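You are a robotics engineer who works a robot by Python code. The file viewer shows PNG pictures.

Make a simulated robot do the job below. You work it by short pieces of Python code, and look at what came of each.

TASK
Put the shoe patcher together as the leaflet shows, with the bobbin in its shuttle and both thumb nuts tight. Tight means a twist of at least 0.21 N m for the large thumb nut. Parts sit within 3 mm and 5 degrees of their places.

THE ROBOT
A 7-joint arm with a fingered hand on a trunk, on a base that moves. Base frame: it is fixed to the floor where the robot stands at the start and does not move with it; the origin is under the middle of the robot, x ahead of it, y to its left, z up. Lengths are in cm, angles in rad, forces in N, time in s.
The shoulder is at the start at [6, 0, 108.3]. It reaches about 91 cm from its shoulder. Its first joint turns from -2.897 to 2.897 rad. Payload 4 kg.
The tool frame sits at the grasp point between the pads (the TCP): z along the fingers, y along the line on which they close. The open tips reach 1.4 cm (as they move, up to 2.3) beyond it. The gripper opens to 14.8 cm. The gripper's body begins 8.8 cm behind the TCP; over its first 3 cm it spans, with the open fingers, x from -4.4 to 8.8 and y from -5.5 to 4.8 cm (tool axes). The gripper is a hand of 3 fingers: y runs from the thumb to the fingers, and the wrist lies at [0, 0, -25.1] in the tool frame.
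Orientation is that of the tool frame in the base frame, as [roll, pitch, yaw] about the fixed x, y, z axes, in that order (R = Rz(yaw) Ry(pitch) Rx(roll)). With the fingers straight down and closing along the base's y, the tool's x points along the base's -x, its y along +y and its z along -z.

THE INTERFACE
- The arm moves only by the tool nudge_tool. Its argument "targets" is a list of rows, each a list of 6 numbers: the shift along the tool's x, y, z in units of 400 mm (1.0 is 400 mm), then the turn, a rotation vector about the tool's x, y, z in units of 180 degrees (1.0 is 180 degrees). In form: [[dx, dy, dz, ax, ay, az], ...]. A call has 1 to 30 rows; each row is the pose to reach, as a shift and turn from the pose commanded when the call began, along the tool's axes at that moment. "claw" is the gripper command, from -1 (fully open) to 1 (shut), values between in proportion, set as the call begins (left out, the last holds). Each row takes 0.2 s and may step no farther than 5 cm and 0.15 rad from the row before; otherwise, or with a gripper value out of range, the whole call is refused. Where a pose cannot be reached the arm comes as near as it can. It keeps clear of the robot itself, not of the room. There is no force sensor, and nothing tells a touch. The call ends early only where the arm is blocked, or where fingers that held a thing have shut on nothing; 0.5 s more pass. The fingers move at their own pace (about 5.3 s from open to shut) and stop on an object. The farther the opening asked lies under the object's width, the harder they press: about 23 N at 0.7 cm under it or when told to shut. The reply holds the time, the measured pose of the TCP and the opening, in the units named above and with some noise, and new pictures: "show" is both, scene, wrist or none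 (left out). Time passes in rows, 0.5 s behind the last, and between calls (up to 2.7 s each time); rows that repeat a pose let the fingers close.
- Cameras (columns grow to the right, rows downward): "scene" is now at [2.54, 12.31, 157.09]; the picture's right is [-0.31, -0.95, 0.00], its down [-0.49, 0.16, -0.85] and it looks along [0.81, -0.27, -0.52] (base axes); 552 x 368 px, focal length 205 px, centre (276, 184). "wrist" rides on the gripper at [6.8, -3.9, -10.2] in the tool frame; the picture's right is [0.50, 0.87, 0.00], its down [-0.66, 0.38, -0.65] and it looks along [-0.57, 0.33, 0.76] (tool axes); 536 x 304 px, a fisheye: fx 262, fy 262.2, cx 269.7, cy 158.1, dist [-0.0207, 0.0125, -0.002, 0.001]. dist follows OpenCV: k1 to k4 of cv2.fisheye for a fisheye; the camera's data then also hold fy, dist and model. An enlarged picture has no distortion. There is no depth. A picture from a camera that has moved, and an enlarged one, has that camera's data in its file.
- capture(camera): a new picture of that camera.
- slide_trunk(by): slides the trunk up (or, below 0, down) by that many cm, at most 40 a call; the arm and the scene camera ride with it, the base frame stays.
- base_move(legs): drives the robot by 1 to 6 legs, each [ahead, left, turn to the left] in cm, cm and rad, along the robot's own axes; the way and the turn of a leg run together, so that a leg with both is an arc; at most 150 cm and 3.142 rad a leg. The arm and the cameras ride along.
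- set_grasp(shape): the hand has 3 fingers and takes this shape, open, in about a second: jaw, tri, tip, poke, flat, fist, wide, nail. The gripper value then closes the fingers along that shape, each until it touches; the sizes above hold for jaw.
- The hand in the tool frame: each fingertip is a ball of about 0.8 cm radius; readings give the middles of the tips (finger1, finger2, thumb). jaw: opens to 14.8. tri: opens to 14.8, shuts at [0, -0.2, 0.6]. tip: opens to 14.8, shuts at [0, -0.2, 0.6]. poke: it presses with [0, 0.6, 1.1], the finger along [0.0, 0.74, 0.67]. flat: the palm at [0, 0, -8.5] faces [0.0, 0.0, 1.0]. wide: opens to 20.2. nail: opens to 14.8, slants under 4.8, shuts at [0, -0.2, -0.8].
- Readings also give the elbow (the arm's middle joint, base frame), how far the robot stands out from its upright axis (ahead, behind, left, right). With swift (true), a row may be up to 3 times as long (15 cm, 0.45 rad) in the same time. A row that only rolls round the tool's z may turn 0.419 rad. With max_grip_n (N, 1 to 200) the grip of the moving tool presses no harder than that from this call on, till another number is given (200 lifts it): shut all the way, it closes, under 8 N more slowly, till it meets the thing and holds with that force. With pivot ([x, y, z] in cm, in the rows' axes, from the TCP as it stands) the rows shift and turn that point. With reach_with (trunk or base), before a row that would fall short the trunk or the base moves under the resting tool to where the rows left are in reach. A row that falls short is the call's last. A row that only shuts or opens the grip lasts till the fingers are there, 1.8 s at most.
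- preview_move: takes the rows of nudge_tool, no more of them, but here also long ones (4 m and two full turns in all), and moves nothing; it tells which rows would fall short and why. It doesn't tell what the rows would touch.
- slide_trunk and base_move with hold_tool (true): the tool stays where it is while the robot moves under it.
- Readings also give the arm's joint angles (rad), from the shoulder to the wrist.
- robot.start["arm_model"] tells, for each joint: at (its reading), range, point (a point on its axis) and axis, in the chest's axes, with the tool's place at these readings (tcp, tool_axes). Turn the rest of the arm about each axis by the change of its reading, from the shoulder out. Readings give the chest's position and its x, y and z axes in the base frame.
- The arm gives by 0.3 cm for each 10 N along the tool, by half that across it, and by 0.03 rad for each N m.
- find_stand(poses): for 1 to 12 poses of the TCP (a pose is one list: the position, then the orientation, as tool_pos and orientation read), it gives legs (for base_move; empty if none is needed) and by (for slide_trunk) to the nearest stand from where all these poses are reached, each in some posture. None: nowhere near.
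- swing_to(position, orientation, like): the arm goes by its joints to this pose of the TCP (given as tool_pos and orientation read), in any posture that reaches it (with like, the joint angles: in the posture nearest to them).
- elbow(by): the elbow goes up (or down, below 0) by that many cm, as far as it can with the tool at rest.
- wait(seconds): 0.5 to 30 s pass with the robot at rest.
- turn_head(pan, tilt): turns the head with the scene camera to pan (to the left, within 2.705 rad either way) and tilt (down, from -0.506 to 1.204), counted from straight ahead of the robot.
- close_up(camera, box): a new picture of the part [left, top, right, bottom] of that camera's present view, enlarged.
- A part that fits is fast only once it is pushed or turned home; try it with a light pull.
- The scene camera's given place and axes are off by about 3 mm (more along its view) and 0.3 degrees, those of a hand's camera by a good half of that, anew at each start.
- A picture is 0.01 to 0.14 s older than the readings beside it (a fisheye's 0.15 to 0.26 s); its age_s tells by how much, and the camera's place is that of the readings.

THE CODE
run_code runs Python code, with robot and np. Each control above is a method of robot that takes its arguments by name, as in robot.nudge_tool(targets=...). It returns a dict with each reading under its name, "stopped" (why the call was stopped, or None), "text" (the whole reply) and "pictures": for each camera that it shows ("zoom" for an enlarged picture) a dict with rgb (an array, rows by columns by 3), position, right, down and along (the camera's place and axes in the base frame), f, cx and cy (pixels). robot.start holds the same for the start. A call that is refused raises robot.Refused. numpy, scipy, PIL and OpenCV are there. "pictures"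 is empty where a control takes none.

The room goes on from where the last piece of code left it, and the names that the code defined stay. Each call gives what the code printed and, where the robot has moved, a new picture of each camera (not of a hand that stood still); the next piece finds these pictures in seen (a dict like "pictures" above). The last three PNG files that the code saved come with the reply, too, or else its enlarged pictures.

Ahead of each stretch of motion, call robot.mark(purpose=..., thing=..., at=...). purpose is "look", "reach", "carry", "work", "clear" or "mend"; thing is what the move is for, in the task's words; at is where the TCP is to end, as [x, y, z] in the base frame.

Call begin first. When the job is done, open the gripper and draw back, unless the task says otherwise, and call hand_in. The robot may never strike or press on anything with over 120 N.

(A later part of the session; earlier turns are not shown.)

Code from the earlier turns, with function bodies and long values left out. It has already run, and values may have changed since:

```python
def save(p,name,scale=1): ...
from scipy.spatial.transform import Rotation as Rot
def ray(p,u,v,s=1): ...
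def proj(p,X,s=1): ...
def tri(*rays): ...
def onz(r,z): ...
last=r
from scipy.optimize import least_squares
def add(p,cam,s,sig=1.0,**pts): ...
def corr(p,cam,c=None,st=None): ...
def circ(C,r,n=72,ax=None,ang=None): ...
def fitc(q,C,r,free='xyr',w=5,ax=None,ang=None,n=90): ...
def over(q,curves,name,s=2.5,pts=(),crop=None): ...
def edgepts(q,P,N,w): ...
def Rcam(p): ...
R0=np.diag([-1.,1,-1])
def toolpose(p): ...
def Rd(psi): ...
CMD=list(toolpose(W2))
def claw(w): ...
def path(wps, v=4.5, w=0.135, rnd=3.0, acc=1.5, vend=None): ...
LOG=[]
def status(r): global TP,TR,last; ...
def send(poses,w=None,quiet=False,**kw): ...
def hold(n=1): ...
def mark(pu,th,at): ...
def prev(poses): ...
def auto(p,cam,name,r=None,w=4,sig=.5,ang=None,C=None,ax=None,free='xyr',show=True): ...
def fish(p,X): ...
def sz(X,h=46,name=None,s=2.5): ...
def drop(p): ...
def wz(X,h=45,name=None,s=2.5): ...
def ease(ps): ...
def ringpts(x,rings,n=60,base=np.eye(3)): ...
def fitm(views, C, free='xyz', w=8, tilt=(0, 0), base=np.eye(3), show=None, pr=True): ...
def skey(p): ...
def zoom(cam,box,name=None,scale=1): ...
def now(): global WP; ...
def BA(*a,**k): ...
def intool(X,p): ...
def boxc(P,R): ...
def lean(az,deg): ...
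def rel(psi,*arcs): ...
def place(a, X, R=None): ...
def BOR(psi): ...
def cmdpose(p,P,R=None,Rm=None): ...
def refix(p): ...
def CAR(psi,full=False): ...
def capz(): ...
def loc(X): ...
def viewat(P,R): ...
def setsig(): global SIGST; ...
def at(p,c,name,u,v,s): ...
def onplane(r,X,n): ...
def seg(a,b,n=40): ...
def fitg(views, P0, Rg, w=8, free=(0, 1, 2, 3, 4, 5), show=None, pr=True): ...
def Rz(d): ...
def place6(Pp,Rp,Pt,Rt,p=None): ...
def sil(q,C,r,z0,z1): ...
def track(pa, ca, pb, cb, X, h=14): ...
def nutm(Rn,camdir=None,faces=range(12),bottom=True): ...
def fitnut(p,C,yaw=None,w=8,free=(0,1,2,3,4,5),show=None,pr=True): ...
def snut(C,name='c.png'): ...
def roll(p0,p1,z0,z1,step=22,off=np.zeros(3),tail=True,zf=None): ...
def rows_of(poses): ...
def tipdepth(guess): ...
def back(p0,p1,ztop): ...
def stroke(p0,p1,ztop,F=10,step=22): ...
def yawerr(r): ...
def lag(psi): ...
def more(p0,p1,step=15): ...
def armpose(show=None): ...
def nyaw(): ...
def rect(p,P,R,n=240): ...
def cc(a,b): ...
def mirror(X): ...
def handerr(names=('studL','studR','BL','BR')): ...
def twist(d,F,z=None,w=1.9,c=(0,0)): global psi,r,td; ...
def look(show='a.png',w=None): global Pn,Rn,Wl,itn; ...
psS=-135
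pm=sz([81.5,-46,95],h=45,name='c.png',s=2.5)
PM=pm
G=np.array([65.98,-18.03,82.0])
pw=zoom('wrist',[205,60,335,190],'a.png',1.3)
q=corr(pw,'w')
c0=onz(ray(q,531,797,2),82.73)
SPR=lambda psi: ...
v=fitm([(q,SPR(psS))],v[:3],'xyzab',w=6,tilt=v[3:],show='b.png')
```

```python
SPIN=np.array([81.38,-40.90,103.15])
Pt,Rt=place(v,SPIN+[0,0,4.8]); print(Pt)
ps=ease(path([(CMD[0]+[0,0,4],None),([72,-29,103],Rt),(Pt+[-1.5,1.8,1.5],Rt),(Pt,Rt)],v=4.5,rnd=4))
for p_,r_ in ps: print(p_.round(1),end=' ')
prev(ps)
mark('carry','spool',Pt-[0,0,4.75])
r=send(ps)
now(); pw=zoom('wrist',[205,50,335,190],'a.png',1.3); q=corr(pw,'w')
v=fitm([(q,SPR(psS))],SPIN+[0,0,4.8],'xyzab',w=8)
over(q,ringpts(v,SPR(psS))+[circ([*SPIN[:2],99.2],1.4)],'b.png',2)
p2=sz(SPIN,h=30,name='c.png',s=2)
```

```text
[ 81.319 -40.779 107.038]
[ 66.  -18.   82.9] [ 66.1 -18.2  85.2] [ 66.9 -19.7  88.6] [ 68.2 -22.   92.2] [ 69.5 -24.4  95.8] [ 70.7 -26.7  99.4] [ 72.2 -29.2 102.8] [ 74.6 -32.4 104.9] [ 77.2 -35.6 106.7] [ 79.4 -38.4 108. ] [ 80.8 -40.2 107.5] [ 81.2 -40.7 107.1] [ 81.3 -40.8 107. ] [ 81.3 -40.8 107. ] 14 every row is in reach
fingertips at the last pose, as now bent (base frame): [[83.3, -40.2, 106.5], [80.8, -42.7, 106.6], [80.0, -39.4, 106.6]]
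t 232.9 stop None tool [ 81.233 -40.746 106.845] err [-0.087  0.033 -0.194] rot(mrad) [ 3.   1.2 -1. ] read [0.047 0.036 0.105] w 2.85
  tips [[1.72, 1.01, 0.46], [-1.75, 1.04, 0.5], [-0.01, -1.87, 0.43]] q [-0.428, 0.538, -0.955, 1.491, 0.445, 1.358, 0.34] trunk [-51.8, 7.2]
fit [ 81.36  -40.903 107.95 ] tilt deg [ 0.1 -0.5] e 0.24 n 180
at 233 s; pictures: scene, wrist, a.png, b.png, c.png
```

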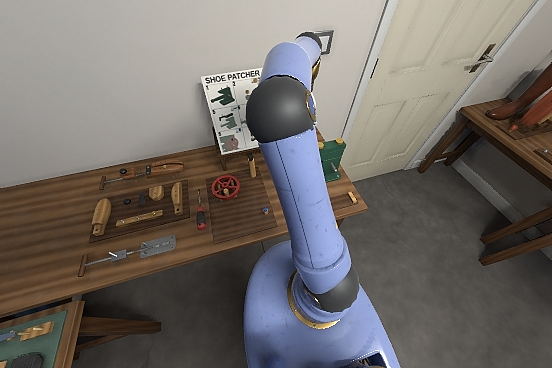

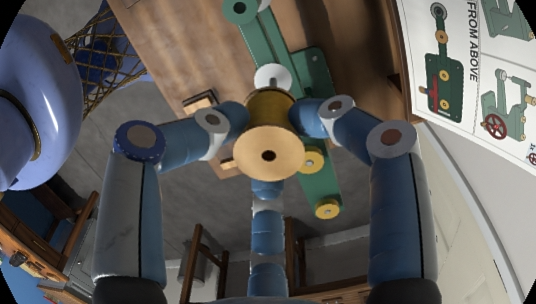

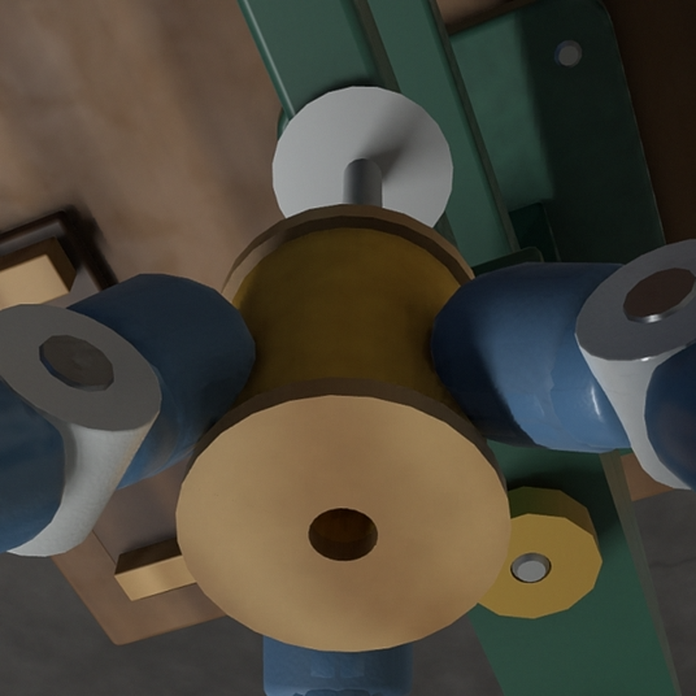

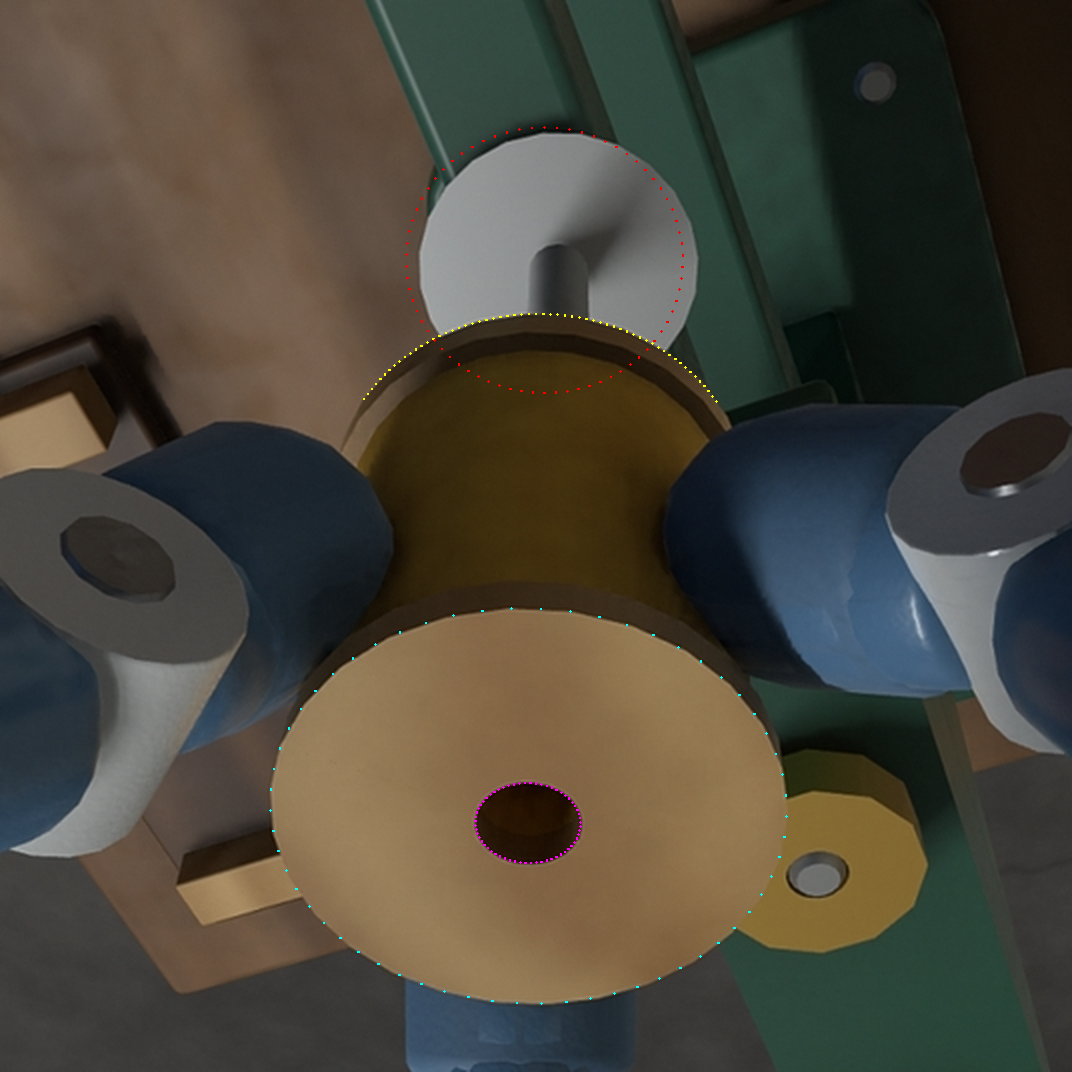

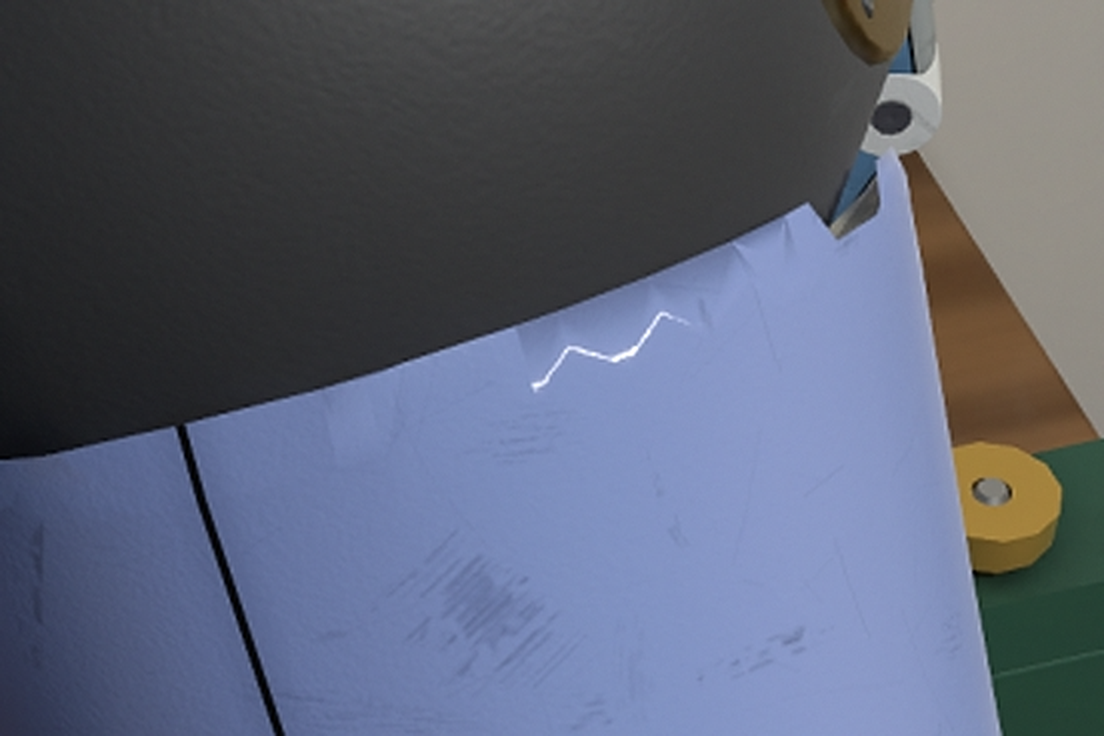

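```python
def marks(L,h=30):
    out=[]
    for n,C,r,ang in L:
        C=np.array(C,float); p=wz(C,h=h); qq=corr(p,'w')
        f,e,k=fitc(qq,C,r,'xyr',w=9,ang=ang); print(n,f,'d',(f[:3]-C).round(3),e,k)
        d=f[:3]-qq['position']; out.append((n,C,qq['position'],d/np.linalg.norm(d)))
    return out
def resect(M,sr=.004,st=.1,sm=.02):
    # small pose error of the hand (about the TCP) that explains the landmarks
    def res(x):
        Rm=Rot.from_rotvec(x[3:]).as_matrix(); o=[]
        for n,C,P,d in M:
            P2=CMD[0]+x[:3]+Rm@(P-CMD[0]); o.append(np.cross(C-P2,Rm@d)/sm)
        return np.concatenate(o+[x[:3]/st,x[3:]/sr])
    s=least_squares(res,np.zeros(6),loss='soft_l1'); print('hand err',s.x[:3].round(3),'mrad',(s.x[3:]*1000).round(1),'res',[(m[0],round(float(np.linalg.norm(s.fun[3*i:3*i+3])*sm),3)) for i,m in enumerate(M)]); return s.x
M=marks([('disc',[81.38,-40.90,99.2],1.4,rel(psS,(-110,110))[0]),('head',[80.70,-34.92,99.45],.42,None),('nutR',[83.41,-59.19,97.97],1.475,None),('nutL',[82.475,-50.76,97.97],1.475,rel(psS,(-170,0))[0])])
x=resect(M)
f=fitm([(q,[(0,1.395,rel(psS,(-110,110))[0])])],M[0][1]+[.12,-.08,0],'xyz',w=8,show='b.png')
```

```text
disc [ 81.495 -40.991  99.2     1.409] d [ 0.115 -0.091  0.   ] 0.28 90
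head [ 80.829 -34.983  99.45    0.434] d [ 0.129 -0.063  0.   ] 0.09 90
nutR [ 83.548 -59.364  97.97    1.473] d [ 0.138 -0.174  0.   ] 0.45 87
nutL [ 82.605 -50.873  97.97    1.467] d [ 0.13  -0.113  0.   ] 0.39 73
hand err [-0.119  0.05  -0.042] mrad [ 1.7  1.2 -0.3] res [('disc', 0.011), ('head', 0.009), ('nutR', 0.005), ('nutL', 0.006)]
fit [ 81.517 -40.911  99.392] tilt deg [0. 0.] e 0.12 n 60
at 233 s; pictures: b.png
```

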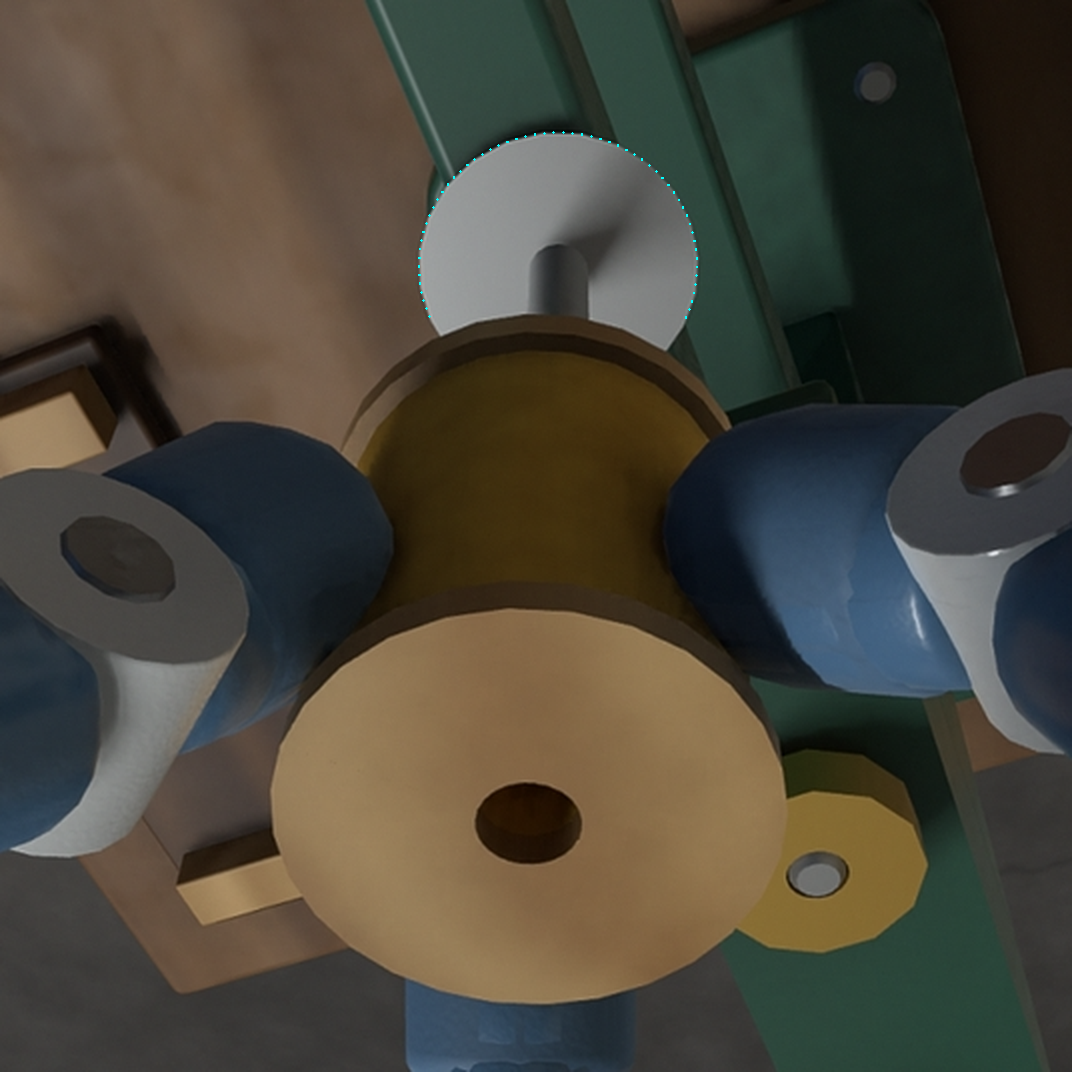

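```python
S2=np.array([81.495,-40.945,103.2])
Pt,Rt=place(v,S2+[0,0,4.3])
ps=ease(path([(Pt,Rt),(Pt-[0,0,1.0],Rt)],v=.45,acc=.4,rnd=.2))
r=send(ps)
now(); pw=zoom('wrist',[205,50,335,190]); q=corr(pw,'w')
v=fitm([(q,SPR(psS))],S2+[0,0,3.3],'xyzab',w=8); print('expected',S2+[0,0,3.3])
over(q,ringpts(v,SPR(psS))+[circ([*S2[:2],99.28],1.4)],'b.png',2)
```

```text
t 234.5 stop None tool [ 81.373 -40.993 105.817] err [-0.074 -0.17   0.228] rot(mrad) [ 4.8 -0.5 -1. ] read [0.317 0.053 0.043] w 2.89
  tips [[1.76, 1.09, 0.55], [-1.92, 1.08, 0.49], [0.03, -1.83, 0.39]] q [-0.414, 0.557, -0.941, 1.497, 0.457, 1.34, 0.333] trunk [-51.8, 7.2]
fit [ 81.485 -40.981 106.476] tilt deg [ 2.7 -0.3] e 0.44 n 31
expected [ 81.495 -40.945 106.5  ]
at 235 s; pictures: scene, wrist, b.png
```

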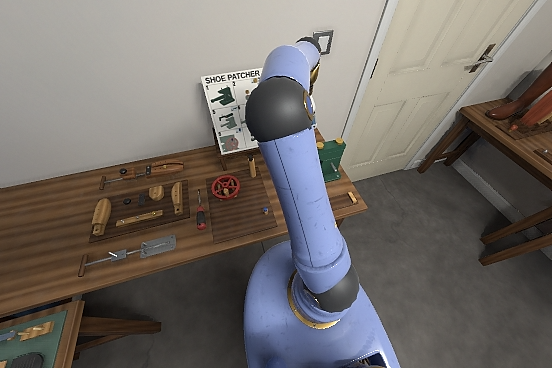

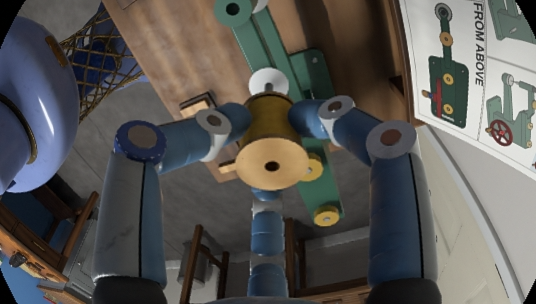

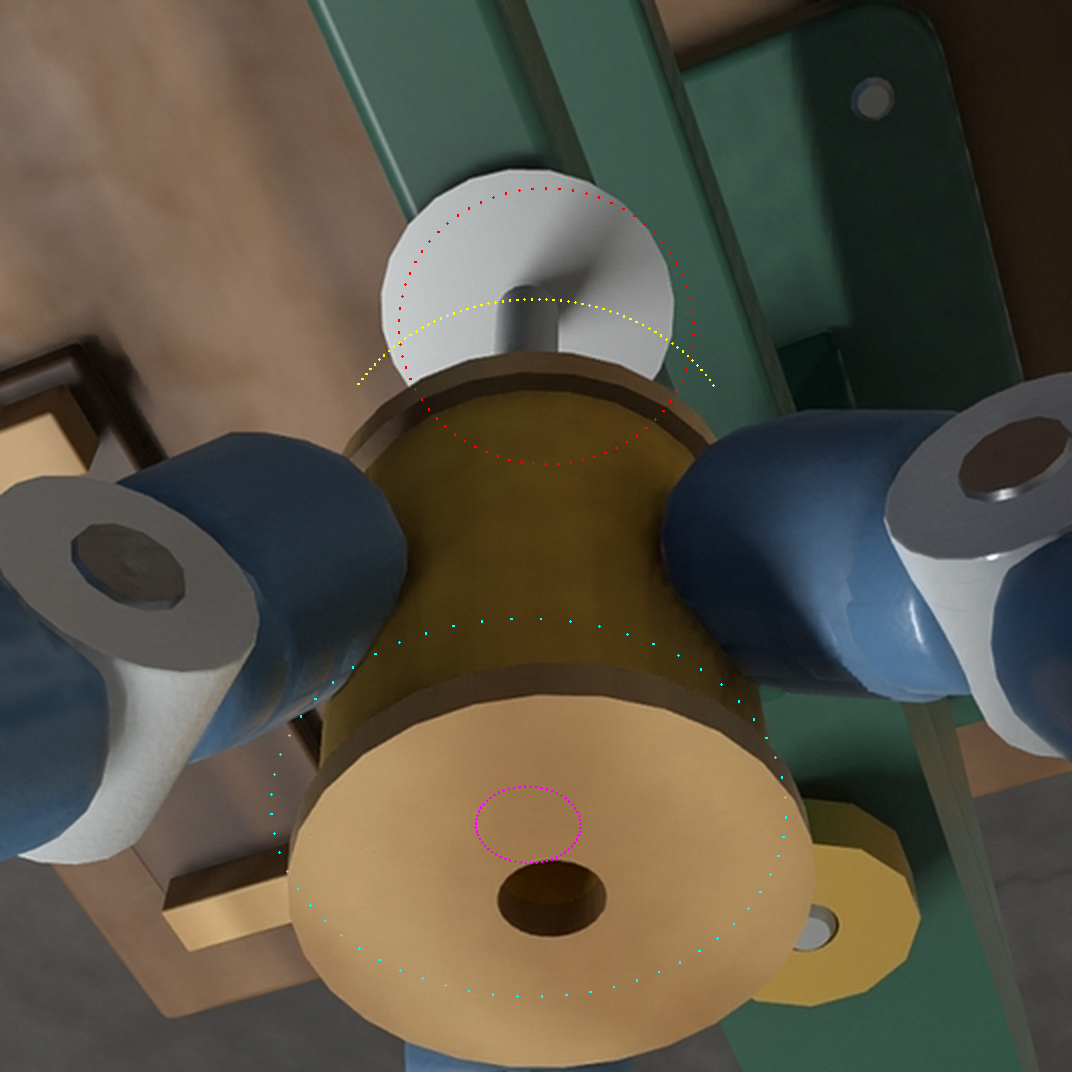

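```python
now(); pw=zoom('wrist',[200,55,340,205]); q=corr(pw,'w')
q0=corr(zoom('wrist',[205,50,335,190]),'w')
c0=onz(ray(q0,552,898,2),107.05); print(c0)
v=fitm([(q,[(0,1.695,None),(0,.345,None)])],c0,'xyzab',w=10,tilt=(.05,.05))
SPR=lambda psi:[(0,1.695,None),(0,.345,None),(-4.0,1.695,rel(psi,(-55,55))[0])]
v=fitm([(q,SPR(psS))],v[:3],'xyzab',w=6,tilt=v[3:],show='b.png')
bot=v[:3]+Rot.from_rotvec([v[3],v[4],0]).apply([0,0,-4]); print('bottom',bot)
LM=[('disc',[81.38,-40.90,99.2],1.4,rel(psS,(-100,100))[0]),('head',[80.70,-34.92,99.45],.42,None),('nutR',[83.41,-59.19,97.97],1.475,None),('nutL',[82.475,-50.76,97.97],1.475,rel(psS,(-160,-30))[0])]
M=marks(LM); x=resect(M)
print(CMD[0])
for L in LOG[-6:]: print(L[0].round(2),(L[2]-L[0]).round(3),{k:L[4][k] for k in L[4] if 'chest' in k or 'base' in k})
print(last['text'])
```

```text
[ 81.611 -41.134 107.05 ]
fit [ 81.598 -41.189 107.004] tilt deg [3.7 2.2] e 0.3 n 120
fit [ 81.597 -41.194 106.998] tilt deg [3.6 2.2] e 0.22 n 180
bottom [ 81.446 -40.942 103.009]
disc [ 81.359 -40.744  99.2     1.385] d [-0.021  0.156  0.   ] 0.3 90
head [ 80.699 -34.838  99.45    0.427] d [-0.001  0.082  0.   ] 0.09 90
nutR [ 83.396 -58.825  97.97    1.448] d [-0.014  0.365  0.   ] 0.46 84
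nutL [ 82.462 -50.47   97.97    1.439] d [-0.013  0.29   0.   ] 0.35 71
hand err [ 0.036 -0.064  0.197] mrad [-0.8 -0.2 -0.9] res [('disc', 0.012), ('head', 0.008), ('nutR', 0.006), ('nutL', 0.016)]
[ 81.447 -40.823 105.589]
[ 83.42 -59.18  98.15] [-0.263 -0.073 -0.011] {'chest position': [28.0, -36.44, 108.33], 'chest axes': [[0.9934, 0.1144, 0.0001], [-0.1144, 0.9934, 0.0001], [-0.0001, -0.0001, 1.0]]}
[ 66.   -18.05  85.5 ] [-0.016  0.018  0.051] {'chest position': [28.02, -36.41, 108.34], 'chest axes': [[0.9934, 0.1146, -0.0001], [-0.1146, 0.9934, -0.0002], [0.0001, 0.0002, 1.0]]}
[ 65.98 -18.03  82.  ] [-0.077 -0.1    0.011] {'chest position': [28.01, -36.41, 108.34], 'chest axes': [[0.9934, 0.1146, 0.0], [-0.1146, 0.9934, -0.0001], [0.0, 0.0001, 1.0]]}
[ 65.98 -18.03  82.  ] [-0.078 -0.105  0.018] {'chest position': [28.02, -36.41, 108.34], 'chest axes': [[0.9934, 0.1146, -0.0001], [-0.1146, 0.9934, -0.0001], [0.0, 0.0001, 1.0]]}
[ 81.32 -40.78 107.04] [-0.087  0.033 -0.194] {'chest position': [28.03, -36.42, 108.32], 'chest axes': [[0.9934, 0.1146, -0.0002], [-0.1146, 0.9934, 0.0], [0.0002, 0.0, 1.0]]}
[ 81.45 -40.82 105.59] [-0.074 -0.17   0.228] {'chest position': [27.99, -36.43, 108.32], 'chest axes': [[0.9934, 0.1145, 0.0003], [-0.1145, 0.9934, 0.0], [-0.0003, 0.0, 1.0]]}
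clock: 234.5
tool_pos: [81.69, -40.94, 105.86]
orientation: [-3.122, 0.008, 0.783]
width: 2.89
shape: jaw
fingertips: [[1.76, 1.09, 0.55], [-1.92, 1.08, 0.49], [0.03, -1.83, 0.39]]
joint angles: [-0.414, 0.557, -0.941, 1.497, 0.457, 1.34, 0.333]
elbow: [52.28, -28.35, 135.63]
joints allow a turn about the tool's z of: [3.142, -3.665]
trunk travel left (down, up): [-51.8, 7.2]
robot x, y, heading: [28.15, -36.5, 0.118]
stands out: [59.0, 34.3, 31.9, 32.3]
chest position: [27.99, -36.43, 108.32]
chest axes: [[0.9934, 0.1145, 0.0003], [-0.1145, 0.9934, 0.0], [-0.0003, 0.0, 1.0]]
head pan, tilt: [-0.3, 0.949]
at 235 s; pictures: b.png
```

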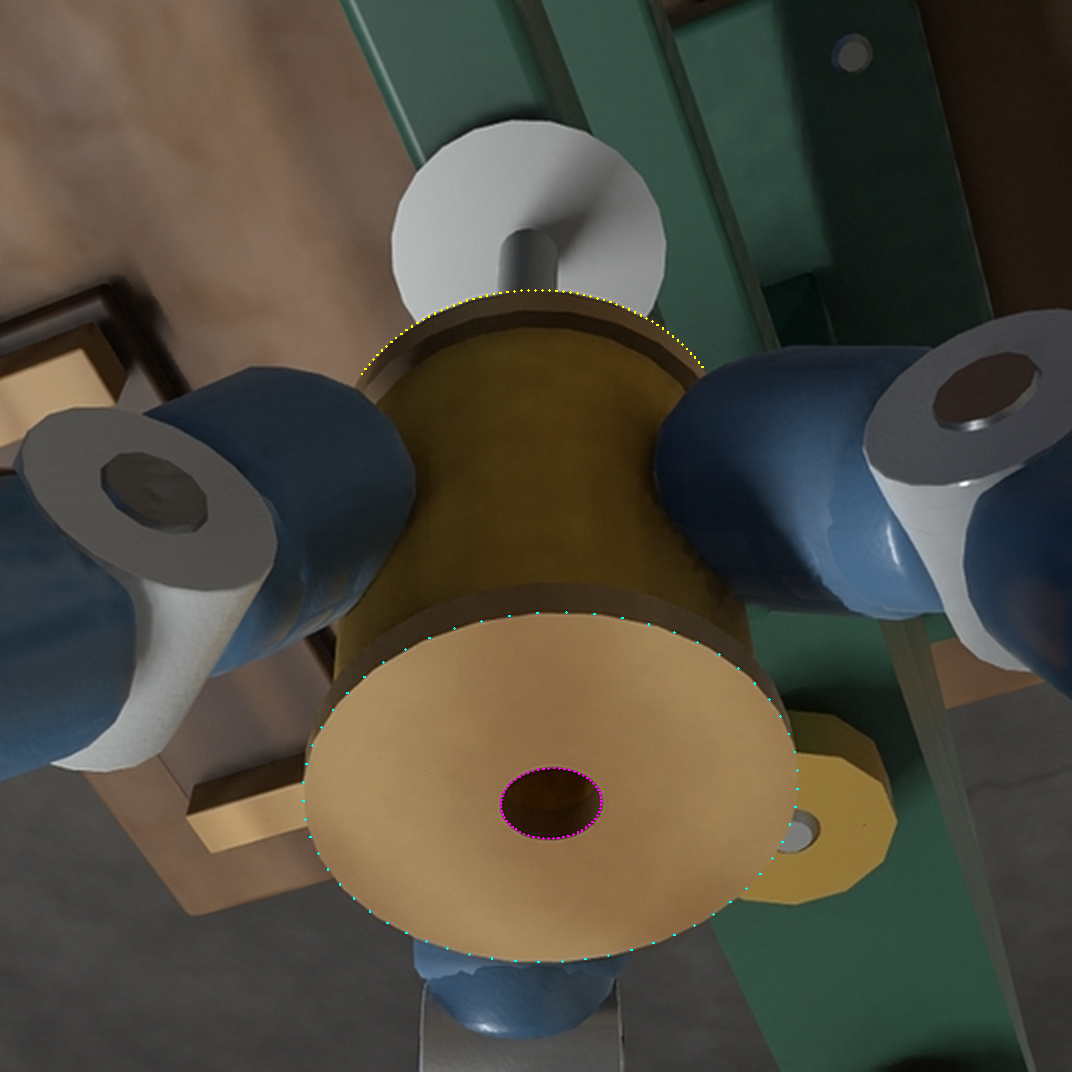

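```python
SPIN=np.array([81.38,-40.90,103.2])
Pt,Rt=place(v,SPIN+[0,0,4.3])
mark('mend','spool',Pt)
r=send(ease(path([(CMD[0]+[0,0,.3],None),(Pt,Rt)],v=.3,w=.03,acc=.3,rnd=.1)))
now(); pw=zoom('wrist',[200,55,340,205]); q=corr(pw,'w')
v=fitm([(q,SPR(psS))],SPIN+[0,0,4.3],'xyzab',w=12)
over(q,ringpts(v,SPR(psS))+[circ([*SPIN[:2],99.2],1.4)],'b.png',2)
bot=v[:3]+Rot.from_rotvec([v[3],v[4],0]).apply([0,0,-4]); print('bottom',bot)
M=marks(LM); x=resect(M)
```

```text
t 235.9 stop None tool [ 81.104 -40.857 105.997] err [-0.18  -0.239 -0.068] rot(mrad) [ 0.2 -3.4 -1.9] read [0.286 0.347 0.073] w 2.84
  tips [[1.76, 1.09, 0.55], [-1.92, 1.08, 0.49], [0.03, -1.83, 0.39]] q [-0.501, 0.524, -0.979, 1.555, 0.396, 1.262, 0.38] trunk [-51.8, 7.2]
fit [ 81.381 -40.951 107.424] tilt deg [ 0.5 -0.6] e 0.25 n 179
bottom [ 81.42  -40.917 103.424]
disc [ 81.403 -40.89   99.2     1.41 ] d [0.023 0.01  0.   ] 0.29 90
head [ 80.738 -34.879  99.45    0.434] d [0.038 0.041 0.   ] 0.09 90
nutR [ 83.466 -59.307  97.97    1.475] d [ 0.056 -0.117  0.   ] 0.54 84
nutL [ 82.529 -50.793  97.97    1.46 ] d [ 0.054 -0.033  0.   ] 0.34 72
hand err [-0.036 -0.057 -0.056] mrad [ 2.2  0.9 -0.6] res [('disc', 0.013), ('head', 0.008), ('nutR', 0.006), ('nutL', 0.009)]
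at 236 s; pictures: scene, wrist, b.png
```

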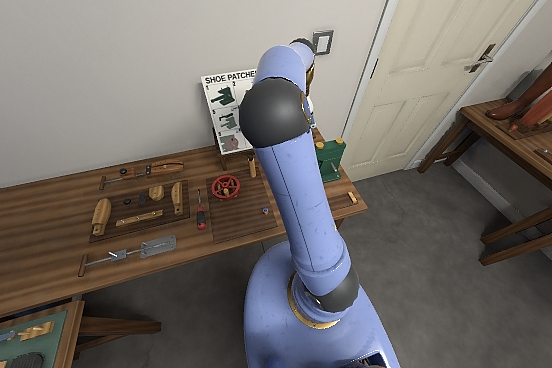

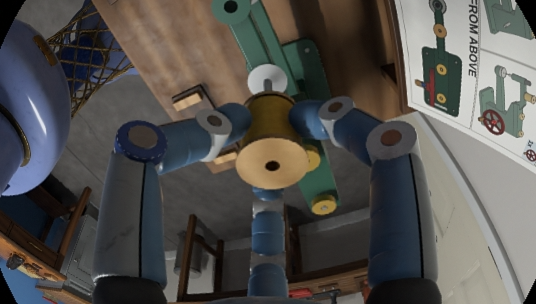

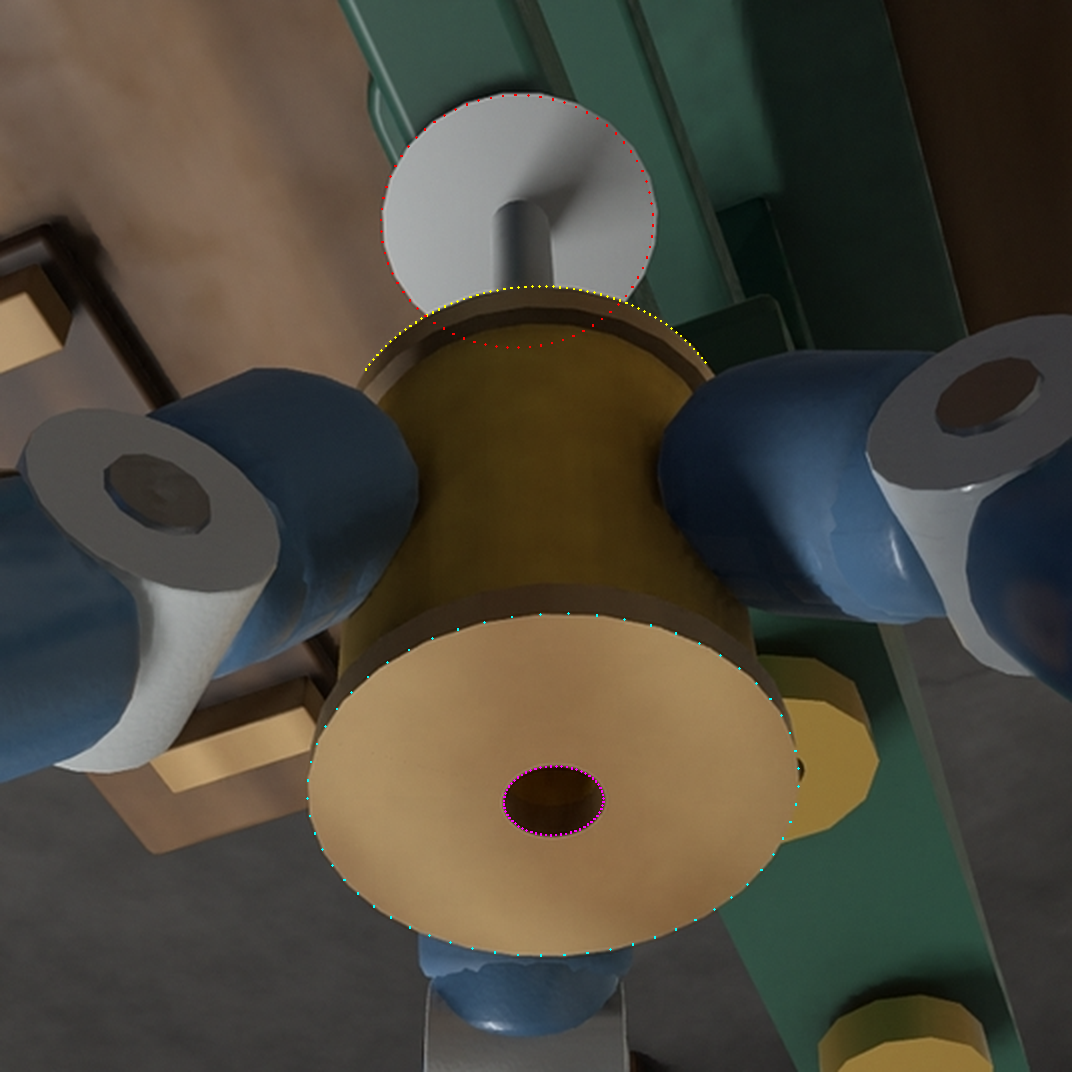

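```python
P1=CMD[0]+[-.025,.045,0]
mark('carry','spool',P1-[0,0,4.2])
r=send(ease(path([(P1-[0,0,.05],None),(P1-[0,0,.8],None)],v=.25,acc=.3,rnd=.05)))
now(); pw=zoom('wrist',[200,55,340,205]); q=corr(pw,'w')
e=v[:3]+[-.025,.045,-.8]; print('expect',e)
v=fitm([(q,SPR(psS))],e,'xyzab',w=12)
over(q,ringpts(v,SPR(psS))+[circ([*SPIN[:2],99.2],1.4)],'b.png',2)
M=marks(LM); x=resect(M)
```

```text
t 237.2 stop None tool [ 81.187 -40.714 105.251] err [-0.072 -0.14  -0.015] rot(mrad) [-1.5 -3.4 -1.6] read [ 0.193  0.064 -0.031] w 2.79
  tips [[1.9, 1.12, 0.5], [-1.98, 1.22, 0.57], [-0.09, -1.66, 0.42]] q [-0.501, 0.529, -0.974, 1.573, 0.401, 1.241, 0.379] trunk [-51.8, 7.2]
expect [ 81.356 -40.906 106.624]
fit [ 81.481 -40.912 106.597] tilt deg [0.1 1.4] e 0.22 n 179
disc [ 81.367 -40.901  99.2     1.4  ] d [-0.013 -0.001  0.   ] 0.32 90
head [ 80.711 -34.931  99.45    0.431] d [ 0.011 -0.011  0.   ] 0.09 90
nutR [ 83.396 -59.158  97.97    1.464] d [-0.014  0.032  0.   ] 0.43 87
nutL [ 82.477 -50.721  97.97    1.448] d [0.002 0.039 0.   ] 0.37 74
hand err [0.005 0.015 0.036] mrad [-0.   0.1  0.4] res [('disc', 0.013), ('head', 0.007), ('nutR', 0.005), ('nutL', 0.014)]
at 237 s; pictures: scene, wrist, b.png
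```

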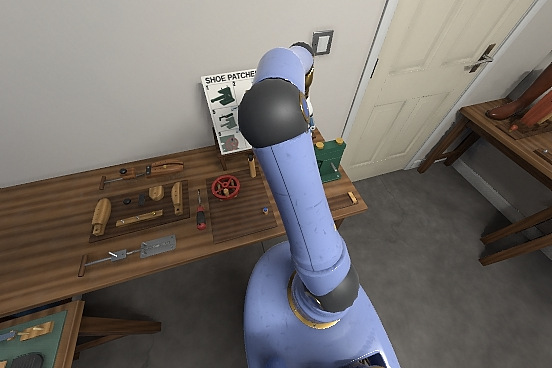

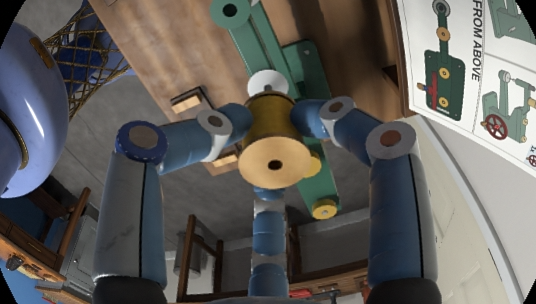

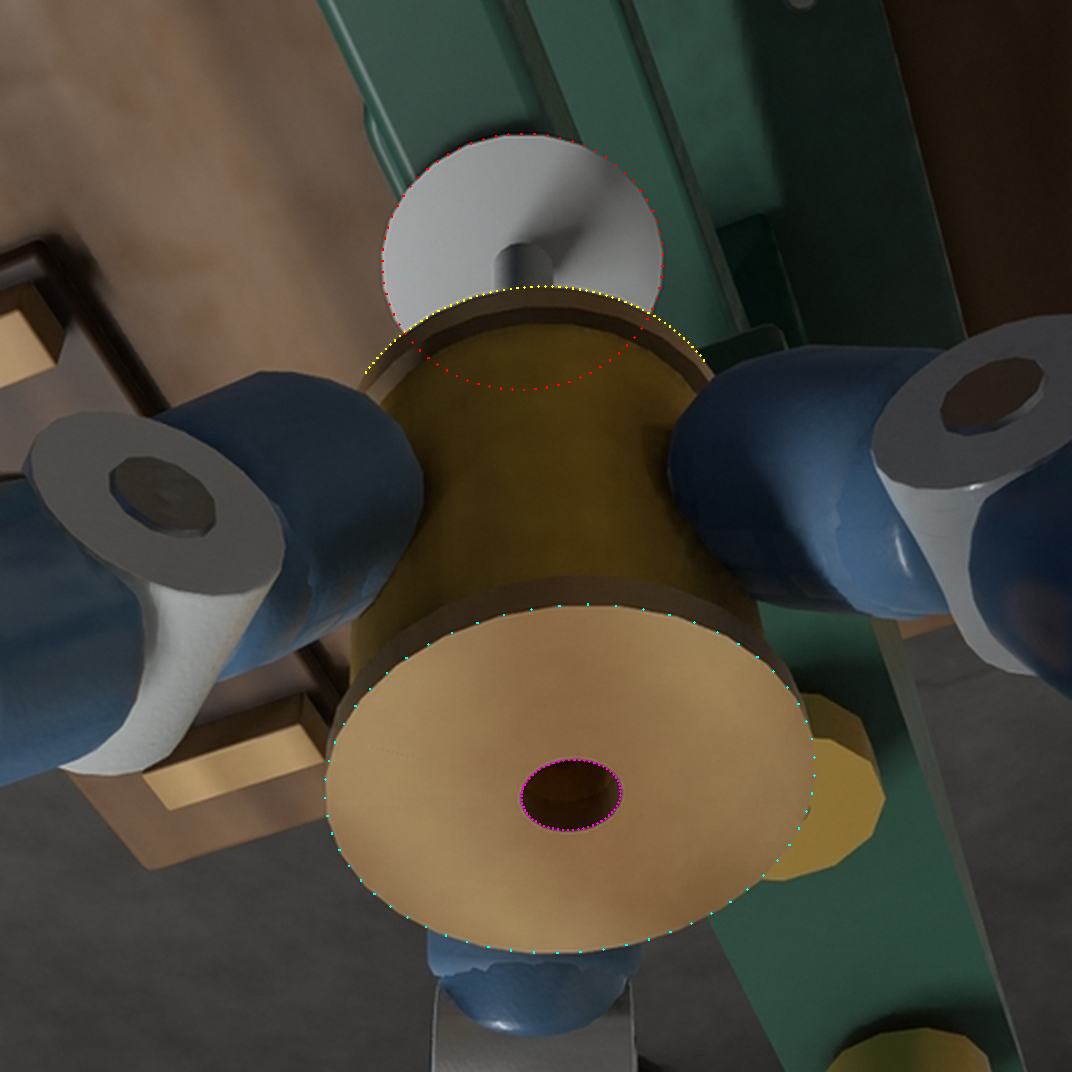

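```python
Pa,Ra=place(v,[81.39,-40.905,106.0]); Pb,Rb=place(v,[81.39,-40.905,103.5]); 
ps=path([(Pa,Ra),(Pb,Rb)],v=.8,acc=.4,rnd=.3)+[(Pb-[0,0,d],Rb) for d in (.2,.4,.55,.6,.6)]
r=send(ps)
now(); pw=zoom('wrist',[200,55,340,205],'a.png',1.5); q=corr(pw,'w')
v=fitm([(q,SPR(psS))],np.array([81.39,-40.905,103.0]),'xyzab',w=14)
over(q,ringpts(v,SPR(psS)),'b.png',2)
M=marks(LM[1:3]); x=resect(M,sr=.002)
```

```text
t 239.5 stop None tool [ 81.237 -40.61  101.883] err [ 0.036 -0.042  0.32 ] rot(mrad) [-2.9 -0.5 -0.7] read [ 0.043  0.2   -0.123] w 2.82
  tips [[1.71, 1.05, 0.56], [-1.98, 1.22, 0.57], [-0.09, -1.66, 0.42]] q [-0.503, 0.543, -0.948, 1.663, 0.428, 1.117, 0.361] trunk [-51.8, 7.2]
fit [ 81.368 -40.901 102.981] tilt deg [-0.  -0.1] e 0.24 n 180
head [ 80.733 -34.847  99.45    0.423] d [0.033 0.073 0.   ] 0.11 90
nutR [ 83.384 -58.594  97.97    1.432] d [-0.026  0.596  0.   ] 0.34 74
hand err [ 0.015 -0.017  0.272] mrad [-0.9 -0.1 -0. ] res [('head', 0.001), ('nutR', 0.005)]
at 240 s; pictures: scene, wrist, a.png, b.png
```

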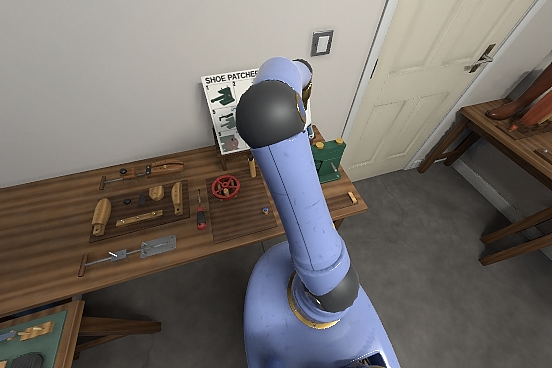

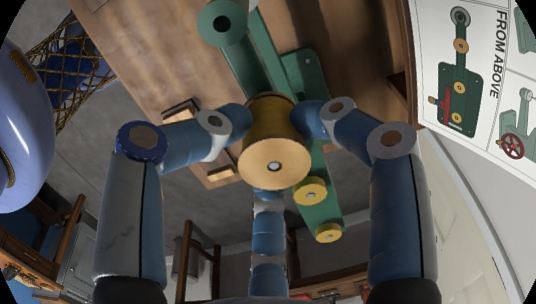

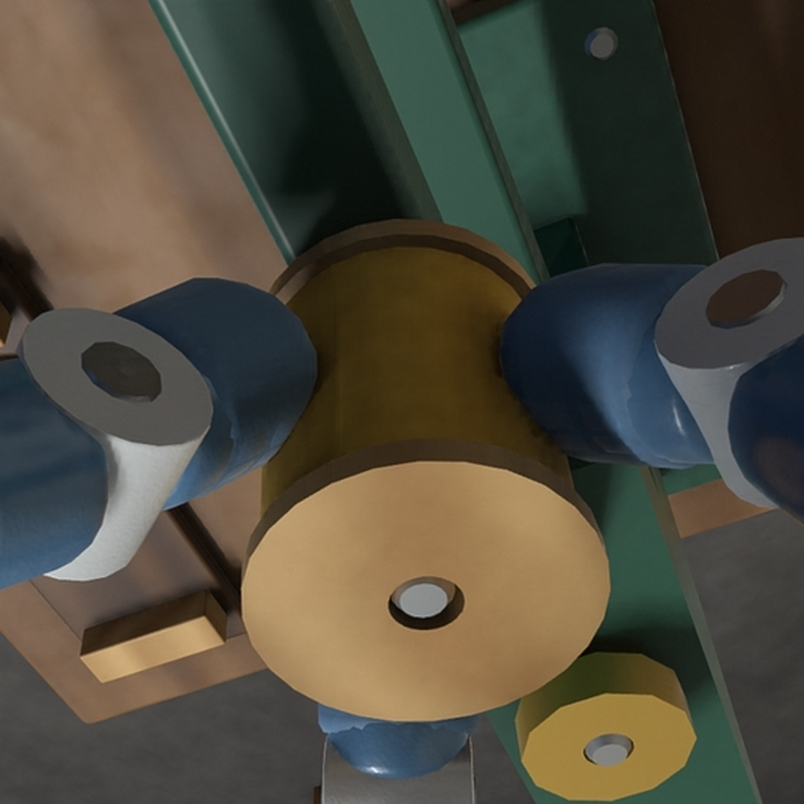

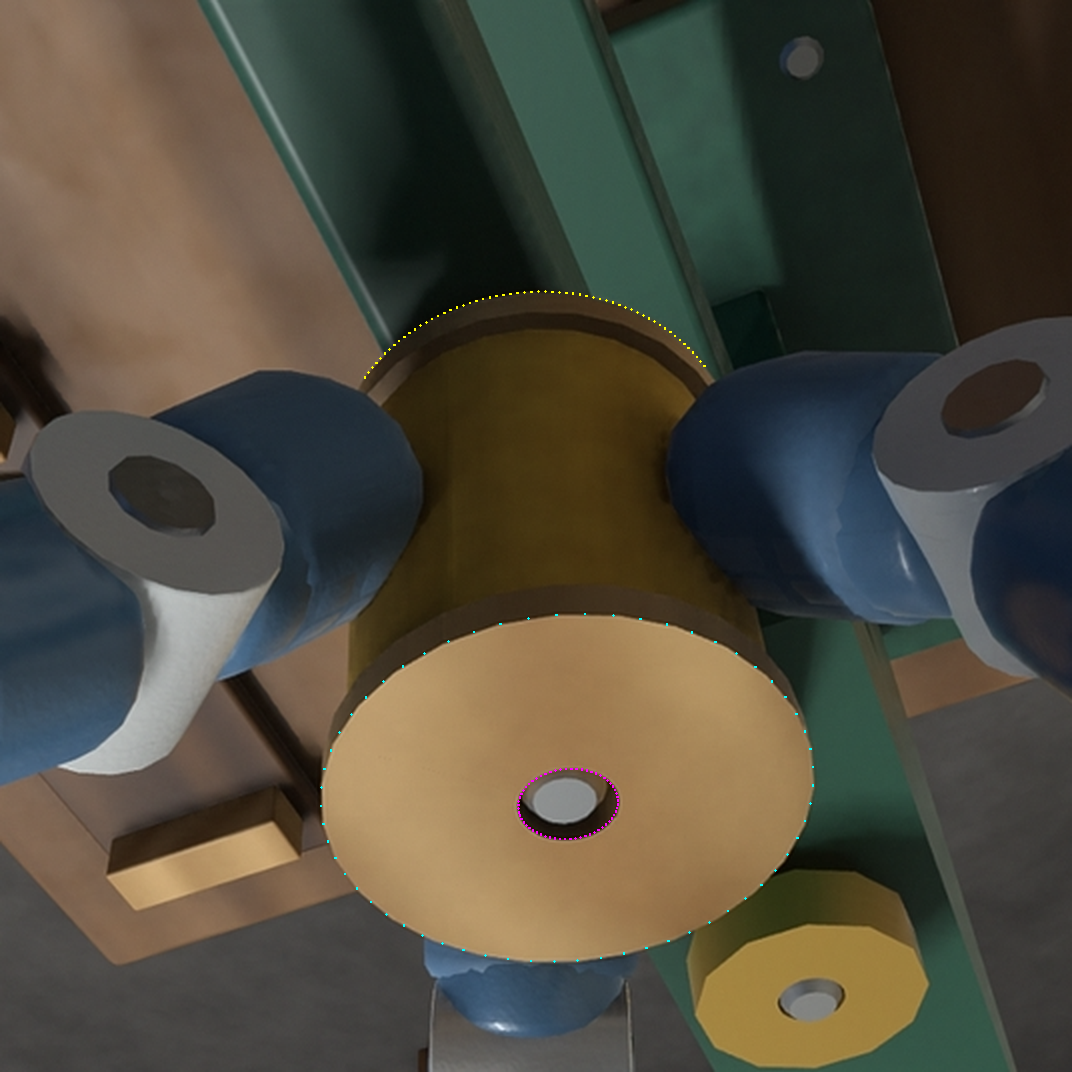

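```python
for L in LOG[::6]+LOG[-1:]:
    P,R=L[0],L[1]; e=np.array(L[4]['elbow']); S=np.array([34,-35.7,108.3]); Wp=P-25.1*R[:,2]; d=(Wp-S)[:2]; d/=np.linalg.norm(d)
    psi=np.degrees(np.arctan2((R@R0.T)[1,0],(R@R0.T)[0,0]))
    print(P.round(0),round(psi),'q7',L[4]['joint angles'][6],'elbow left',round(float(np.cross(d,(e-S)[:2])),1))
# riser / leaflet: triangulate from scene (PM) and wrist
now(); pa=zoom('wrist',[380,20,530,170],'a.png',1.3)
save(PM,'b.png',2)
print(robot.start['arm_model'])
```

```text
[ 72. -16.  89.] -35 q7 -0.335 elbow left -2.9
[ 81. -35.  89.] -35 q7 -0.838 elbow left -2.2
[ 83. -20.  83.] 10 q7 -1.087 elbow left -4.2
[ 78. -22.  80.] -25 q7 -0.644 elbow left -3.0
[ 81. -35.  90.] -25 q7 -0.976 elbow left -2.8
[ 67. -53.  86.] -84 q7 -0.632 elbow left 0.6
[ 83. -49.  96.] -83 q7 -0.424 elbow left 0.2
[ 83. -51.  99.] 55 q7 -2.684 elbow left -3.7
[ 82. -51.  98.] 65 q7 2.843 elbow left 11.1
[ 82. -51.  98.] 65 q7 2.822 elbow left 11.8
[ 82. -51.  98.] 123 q7 1.93 elbow left 8.7
[ 82. -51.  98.] 85 q7 2.505 elbow left 10.9
[ 83. -59.  98.] 55 q7 -2.981 elbow left 0.2
[ 83. -59.  99.] 29 q7 -2.56 elbow left 1.1
[ 83. -59.  98.] 29 q7 -2.574 elbow left 1.6
[ 66. -18.  86.] -135 q7 0.723 elbow left 9.4
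[ 81. -41. 105.] -135 q7 0.379 elbow left 9.7
[ 81. -41. 102.] -135 q7 0.361 elbow left 10.3
{'at': [0.2892, -0.26843, -0.18309, 2.07677, -0.04974, 1.32924, -2.02476], 'range': [[-2.86234, 2.86234], [-1.46608, 2.05949], [-2.56563, 2.56563], [0.03491, 2.56563], [-2.86234, 2.86234], [-2.00713, 2.00713], [-3.00197, 3.00197]], 'point': [[6.0, 0.0, -16.17], [6.0, 0.0, 0.02], [3.44, 0.76, 9.76], [0.58, 0.92, 33.43], [10.31, -4.04, 34.49], [29.5, -13.4, 29.23], [29.5, -13.4, 22.23]], 'axis': [[0.0, 0.0, -1.0], [0.2852, 0.9585, 0.0], [-0.2542, 0.0756, 0.9642], [0.4486, 0.8924, 0.0483], [0.8726, -0.4257, -0.2393], [0.4385, 0.8987, 0.0001], [0.0, 0.0001, -1.0]], 'slides': [False, False, False, False, False, False, False], 'tcp': [29.5, -13.4, 4.16], 'tool_axes': [[-1.0, 0.0, 0.0], [0.0, 1.0, 0.0001], [0.0, 0.0001, -1.0]]}
at 240 s; pictures: a.png, b.png
```

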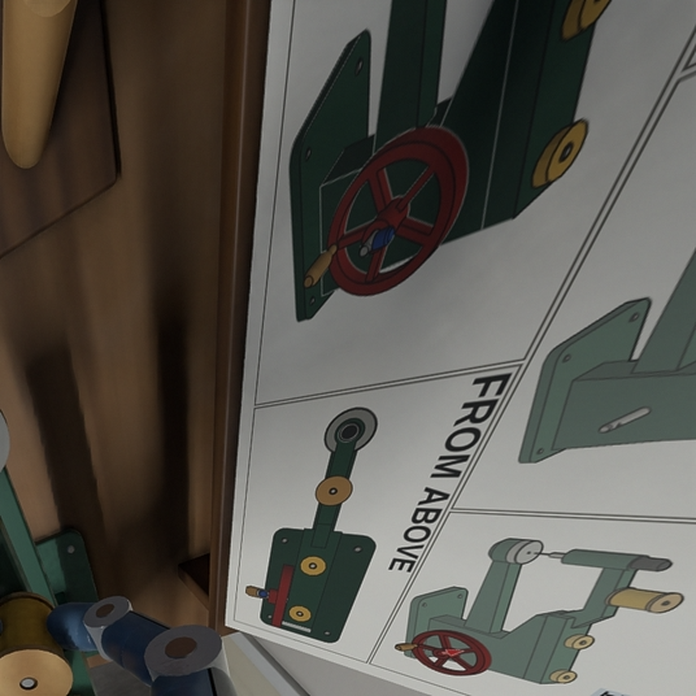

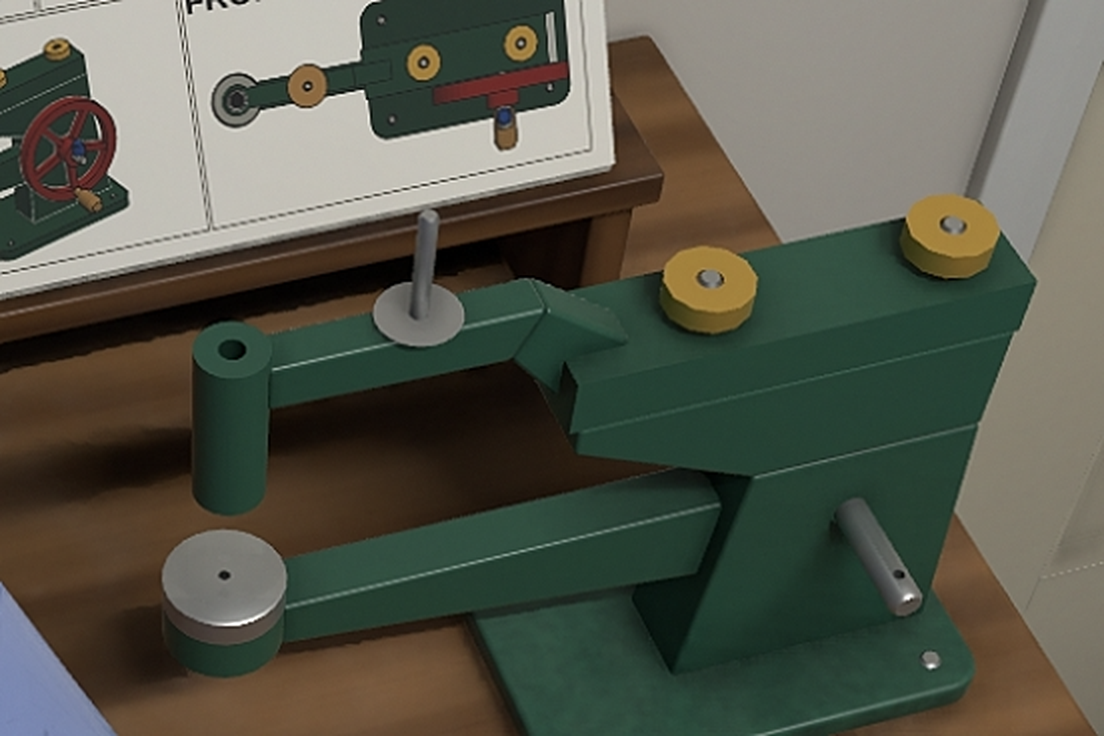

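```python
qa=corr(pa,'w'); qs=corr(PM,'s')
LP=[]
for a,b in [((349,430),(237,100)),((334,491),(308,86)),((313,566),(423,63)),((304,613),(521,44)),((255,407),(212,230)),((225,631),(614,163)),((235,622),(592,149))]:
    X,e=tri(ray(qa,*a,1.3),ray(qs,*b,2)); print(X,e); LP.append(X)
LP=np.array(LP); c=LP.mean(0); n=np.linalg.svd(LP-c)[2][2]; print('normal',n)
for z in (90,95,100,105): print(z, c[0]-(n[1]*(-23.6-c[1])+n[2]*(z-c[2]))/n[0])
AM=robot.start['arm_model']
def fk(qv,chest=None):
    cp=np.array(last['chest position']); ca=np.array(last['chest axes']).T
    if chest is not None: cp,ca=chest
    T=np.eye(4); T[:3,:3]=ca; T[:3,3]=cp; J=[]
    for i in range(7):
        ax=np.array(AM['axis'][i]);ax=ax/np.linalg.norm(ax); pt=np.array(AM['point'][i]); J.append((T[:3,:3]@pt+T[:3,3],T[:3,:3]@ax))
        Rm=Rot.from_rotvec(ax*(qv[i]-AM['at'][i])).as_matrix(); A=np.eye(4); A[:3,:3]=Rm; A[:3,3]=pt-Rm@pt; T=T@A
    return T[:3,:3]@np.array(AM['tcp'])+T[:3,3],T[:3,:3]@np.array(AM['tool_axes']).T,J
P_,R_,J=fk(last['joint angles']); print(P_,CMD[0],R_-CMD[1],[j[0].round(1) for j in J],last['elbow'])
```

```text
[ 97.759 -38.479  94.36 ] [0.156, 0.156]
[ 98.561 -41.331  93.903] [0.128, 0.128]
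[ 99.15  -45.805  93.795] [0.13, 0.13]
[100.076 -49.835  93.441] [0.051, 0.051]
[ 95.61  -37.251  90.42 ] [0.074, 0.074]
[ 96.903 -53.009  90.037] [0.013, 0.013]
[ 97.665 -52.329  90.057] [0.081, 0.081]
normal [ 0.79   0.131 -0.599]
90 92.59469662801168
95 96.38575282249707
100 100.17680901698246
105 103.96786521146784
[ 81.231 -40.526 101.837] [ 81.201 -40.569 101.563] [[ 0.002 -0.002  0.002]
 [-0.002 -0.002 -0.002]
 [ 0.     0.002  0.   ]] [array([ 34. , -35.7,  92.2]), array([ 34. , -35.7, 108.4]), array([ 38.2, -32.7, 117. ]), array([ 51.3, -27. , 136.1]), array([ 61.8, -30.2, 135.2]), array([ 80.2, -39. , 126.8]), array([ 80.5, -39.4, 119.9])] [51.51, -26.67, 136.25]
at 240 s; pictures: none, as the robot has not moved
```

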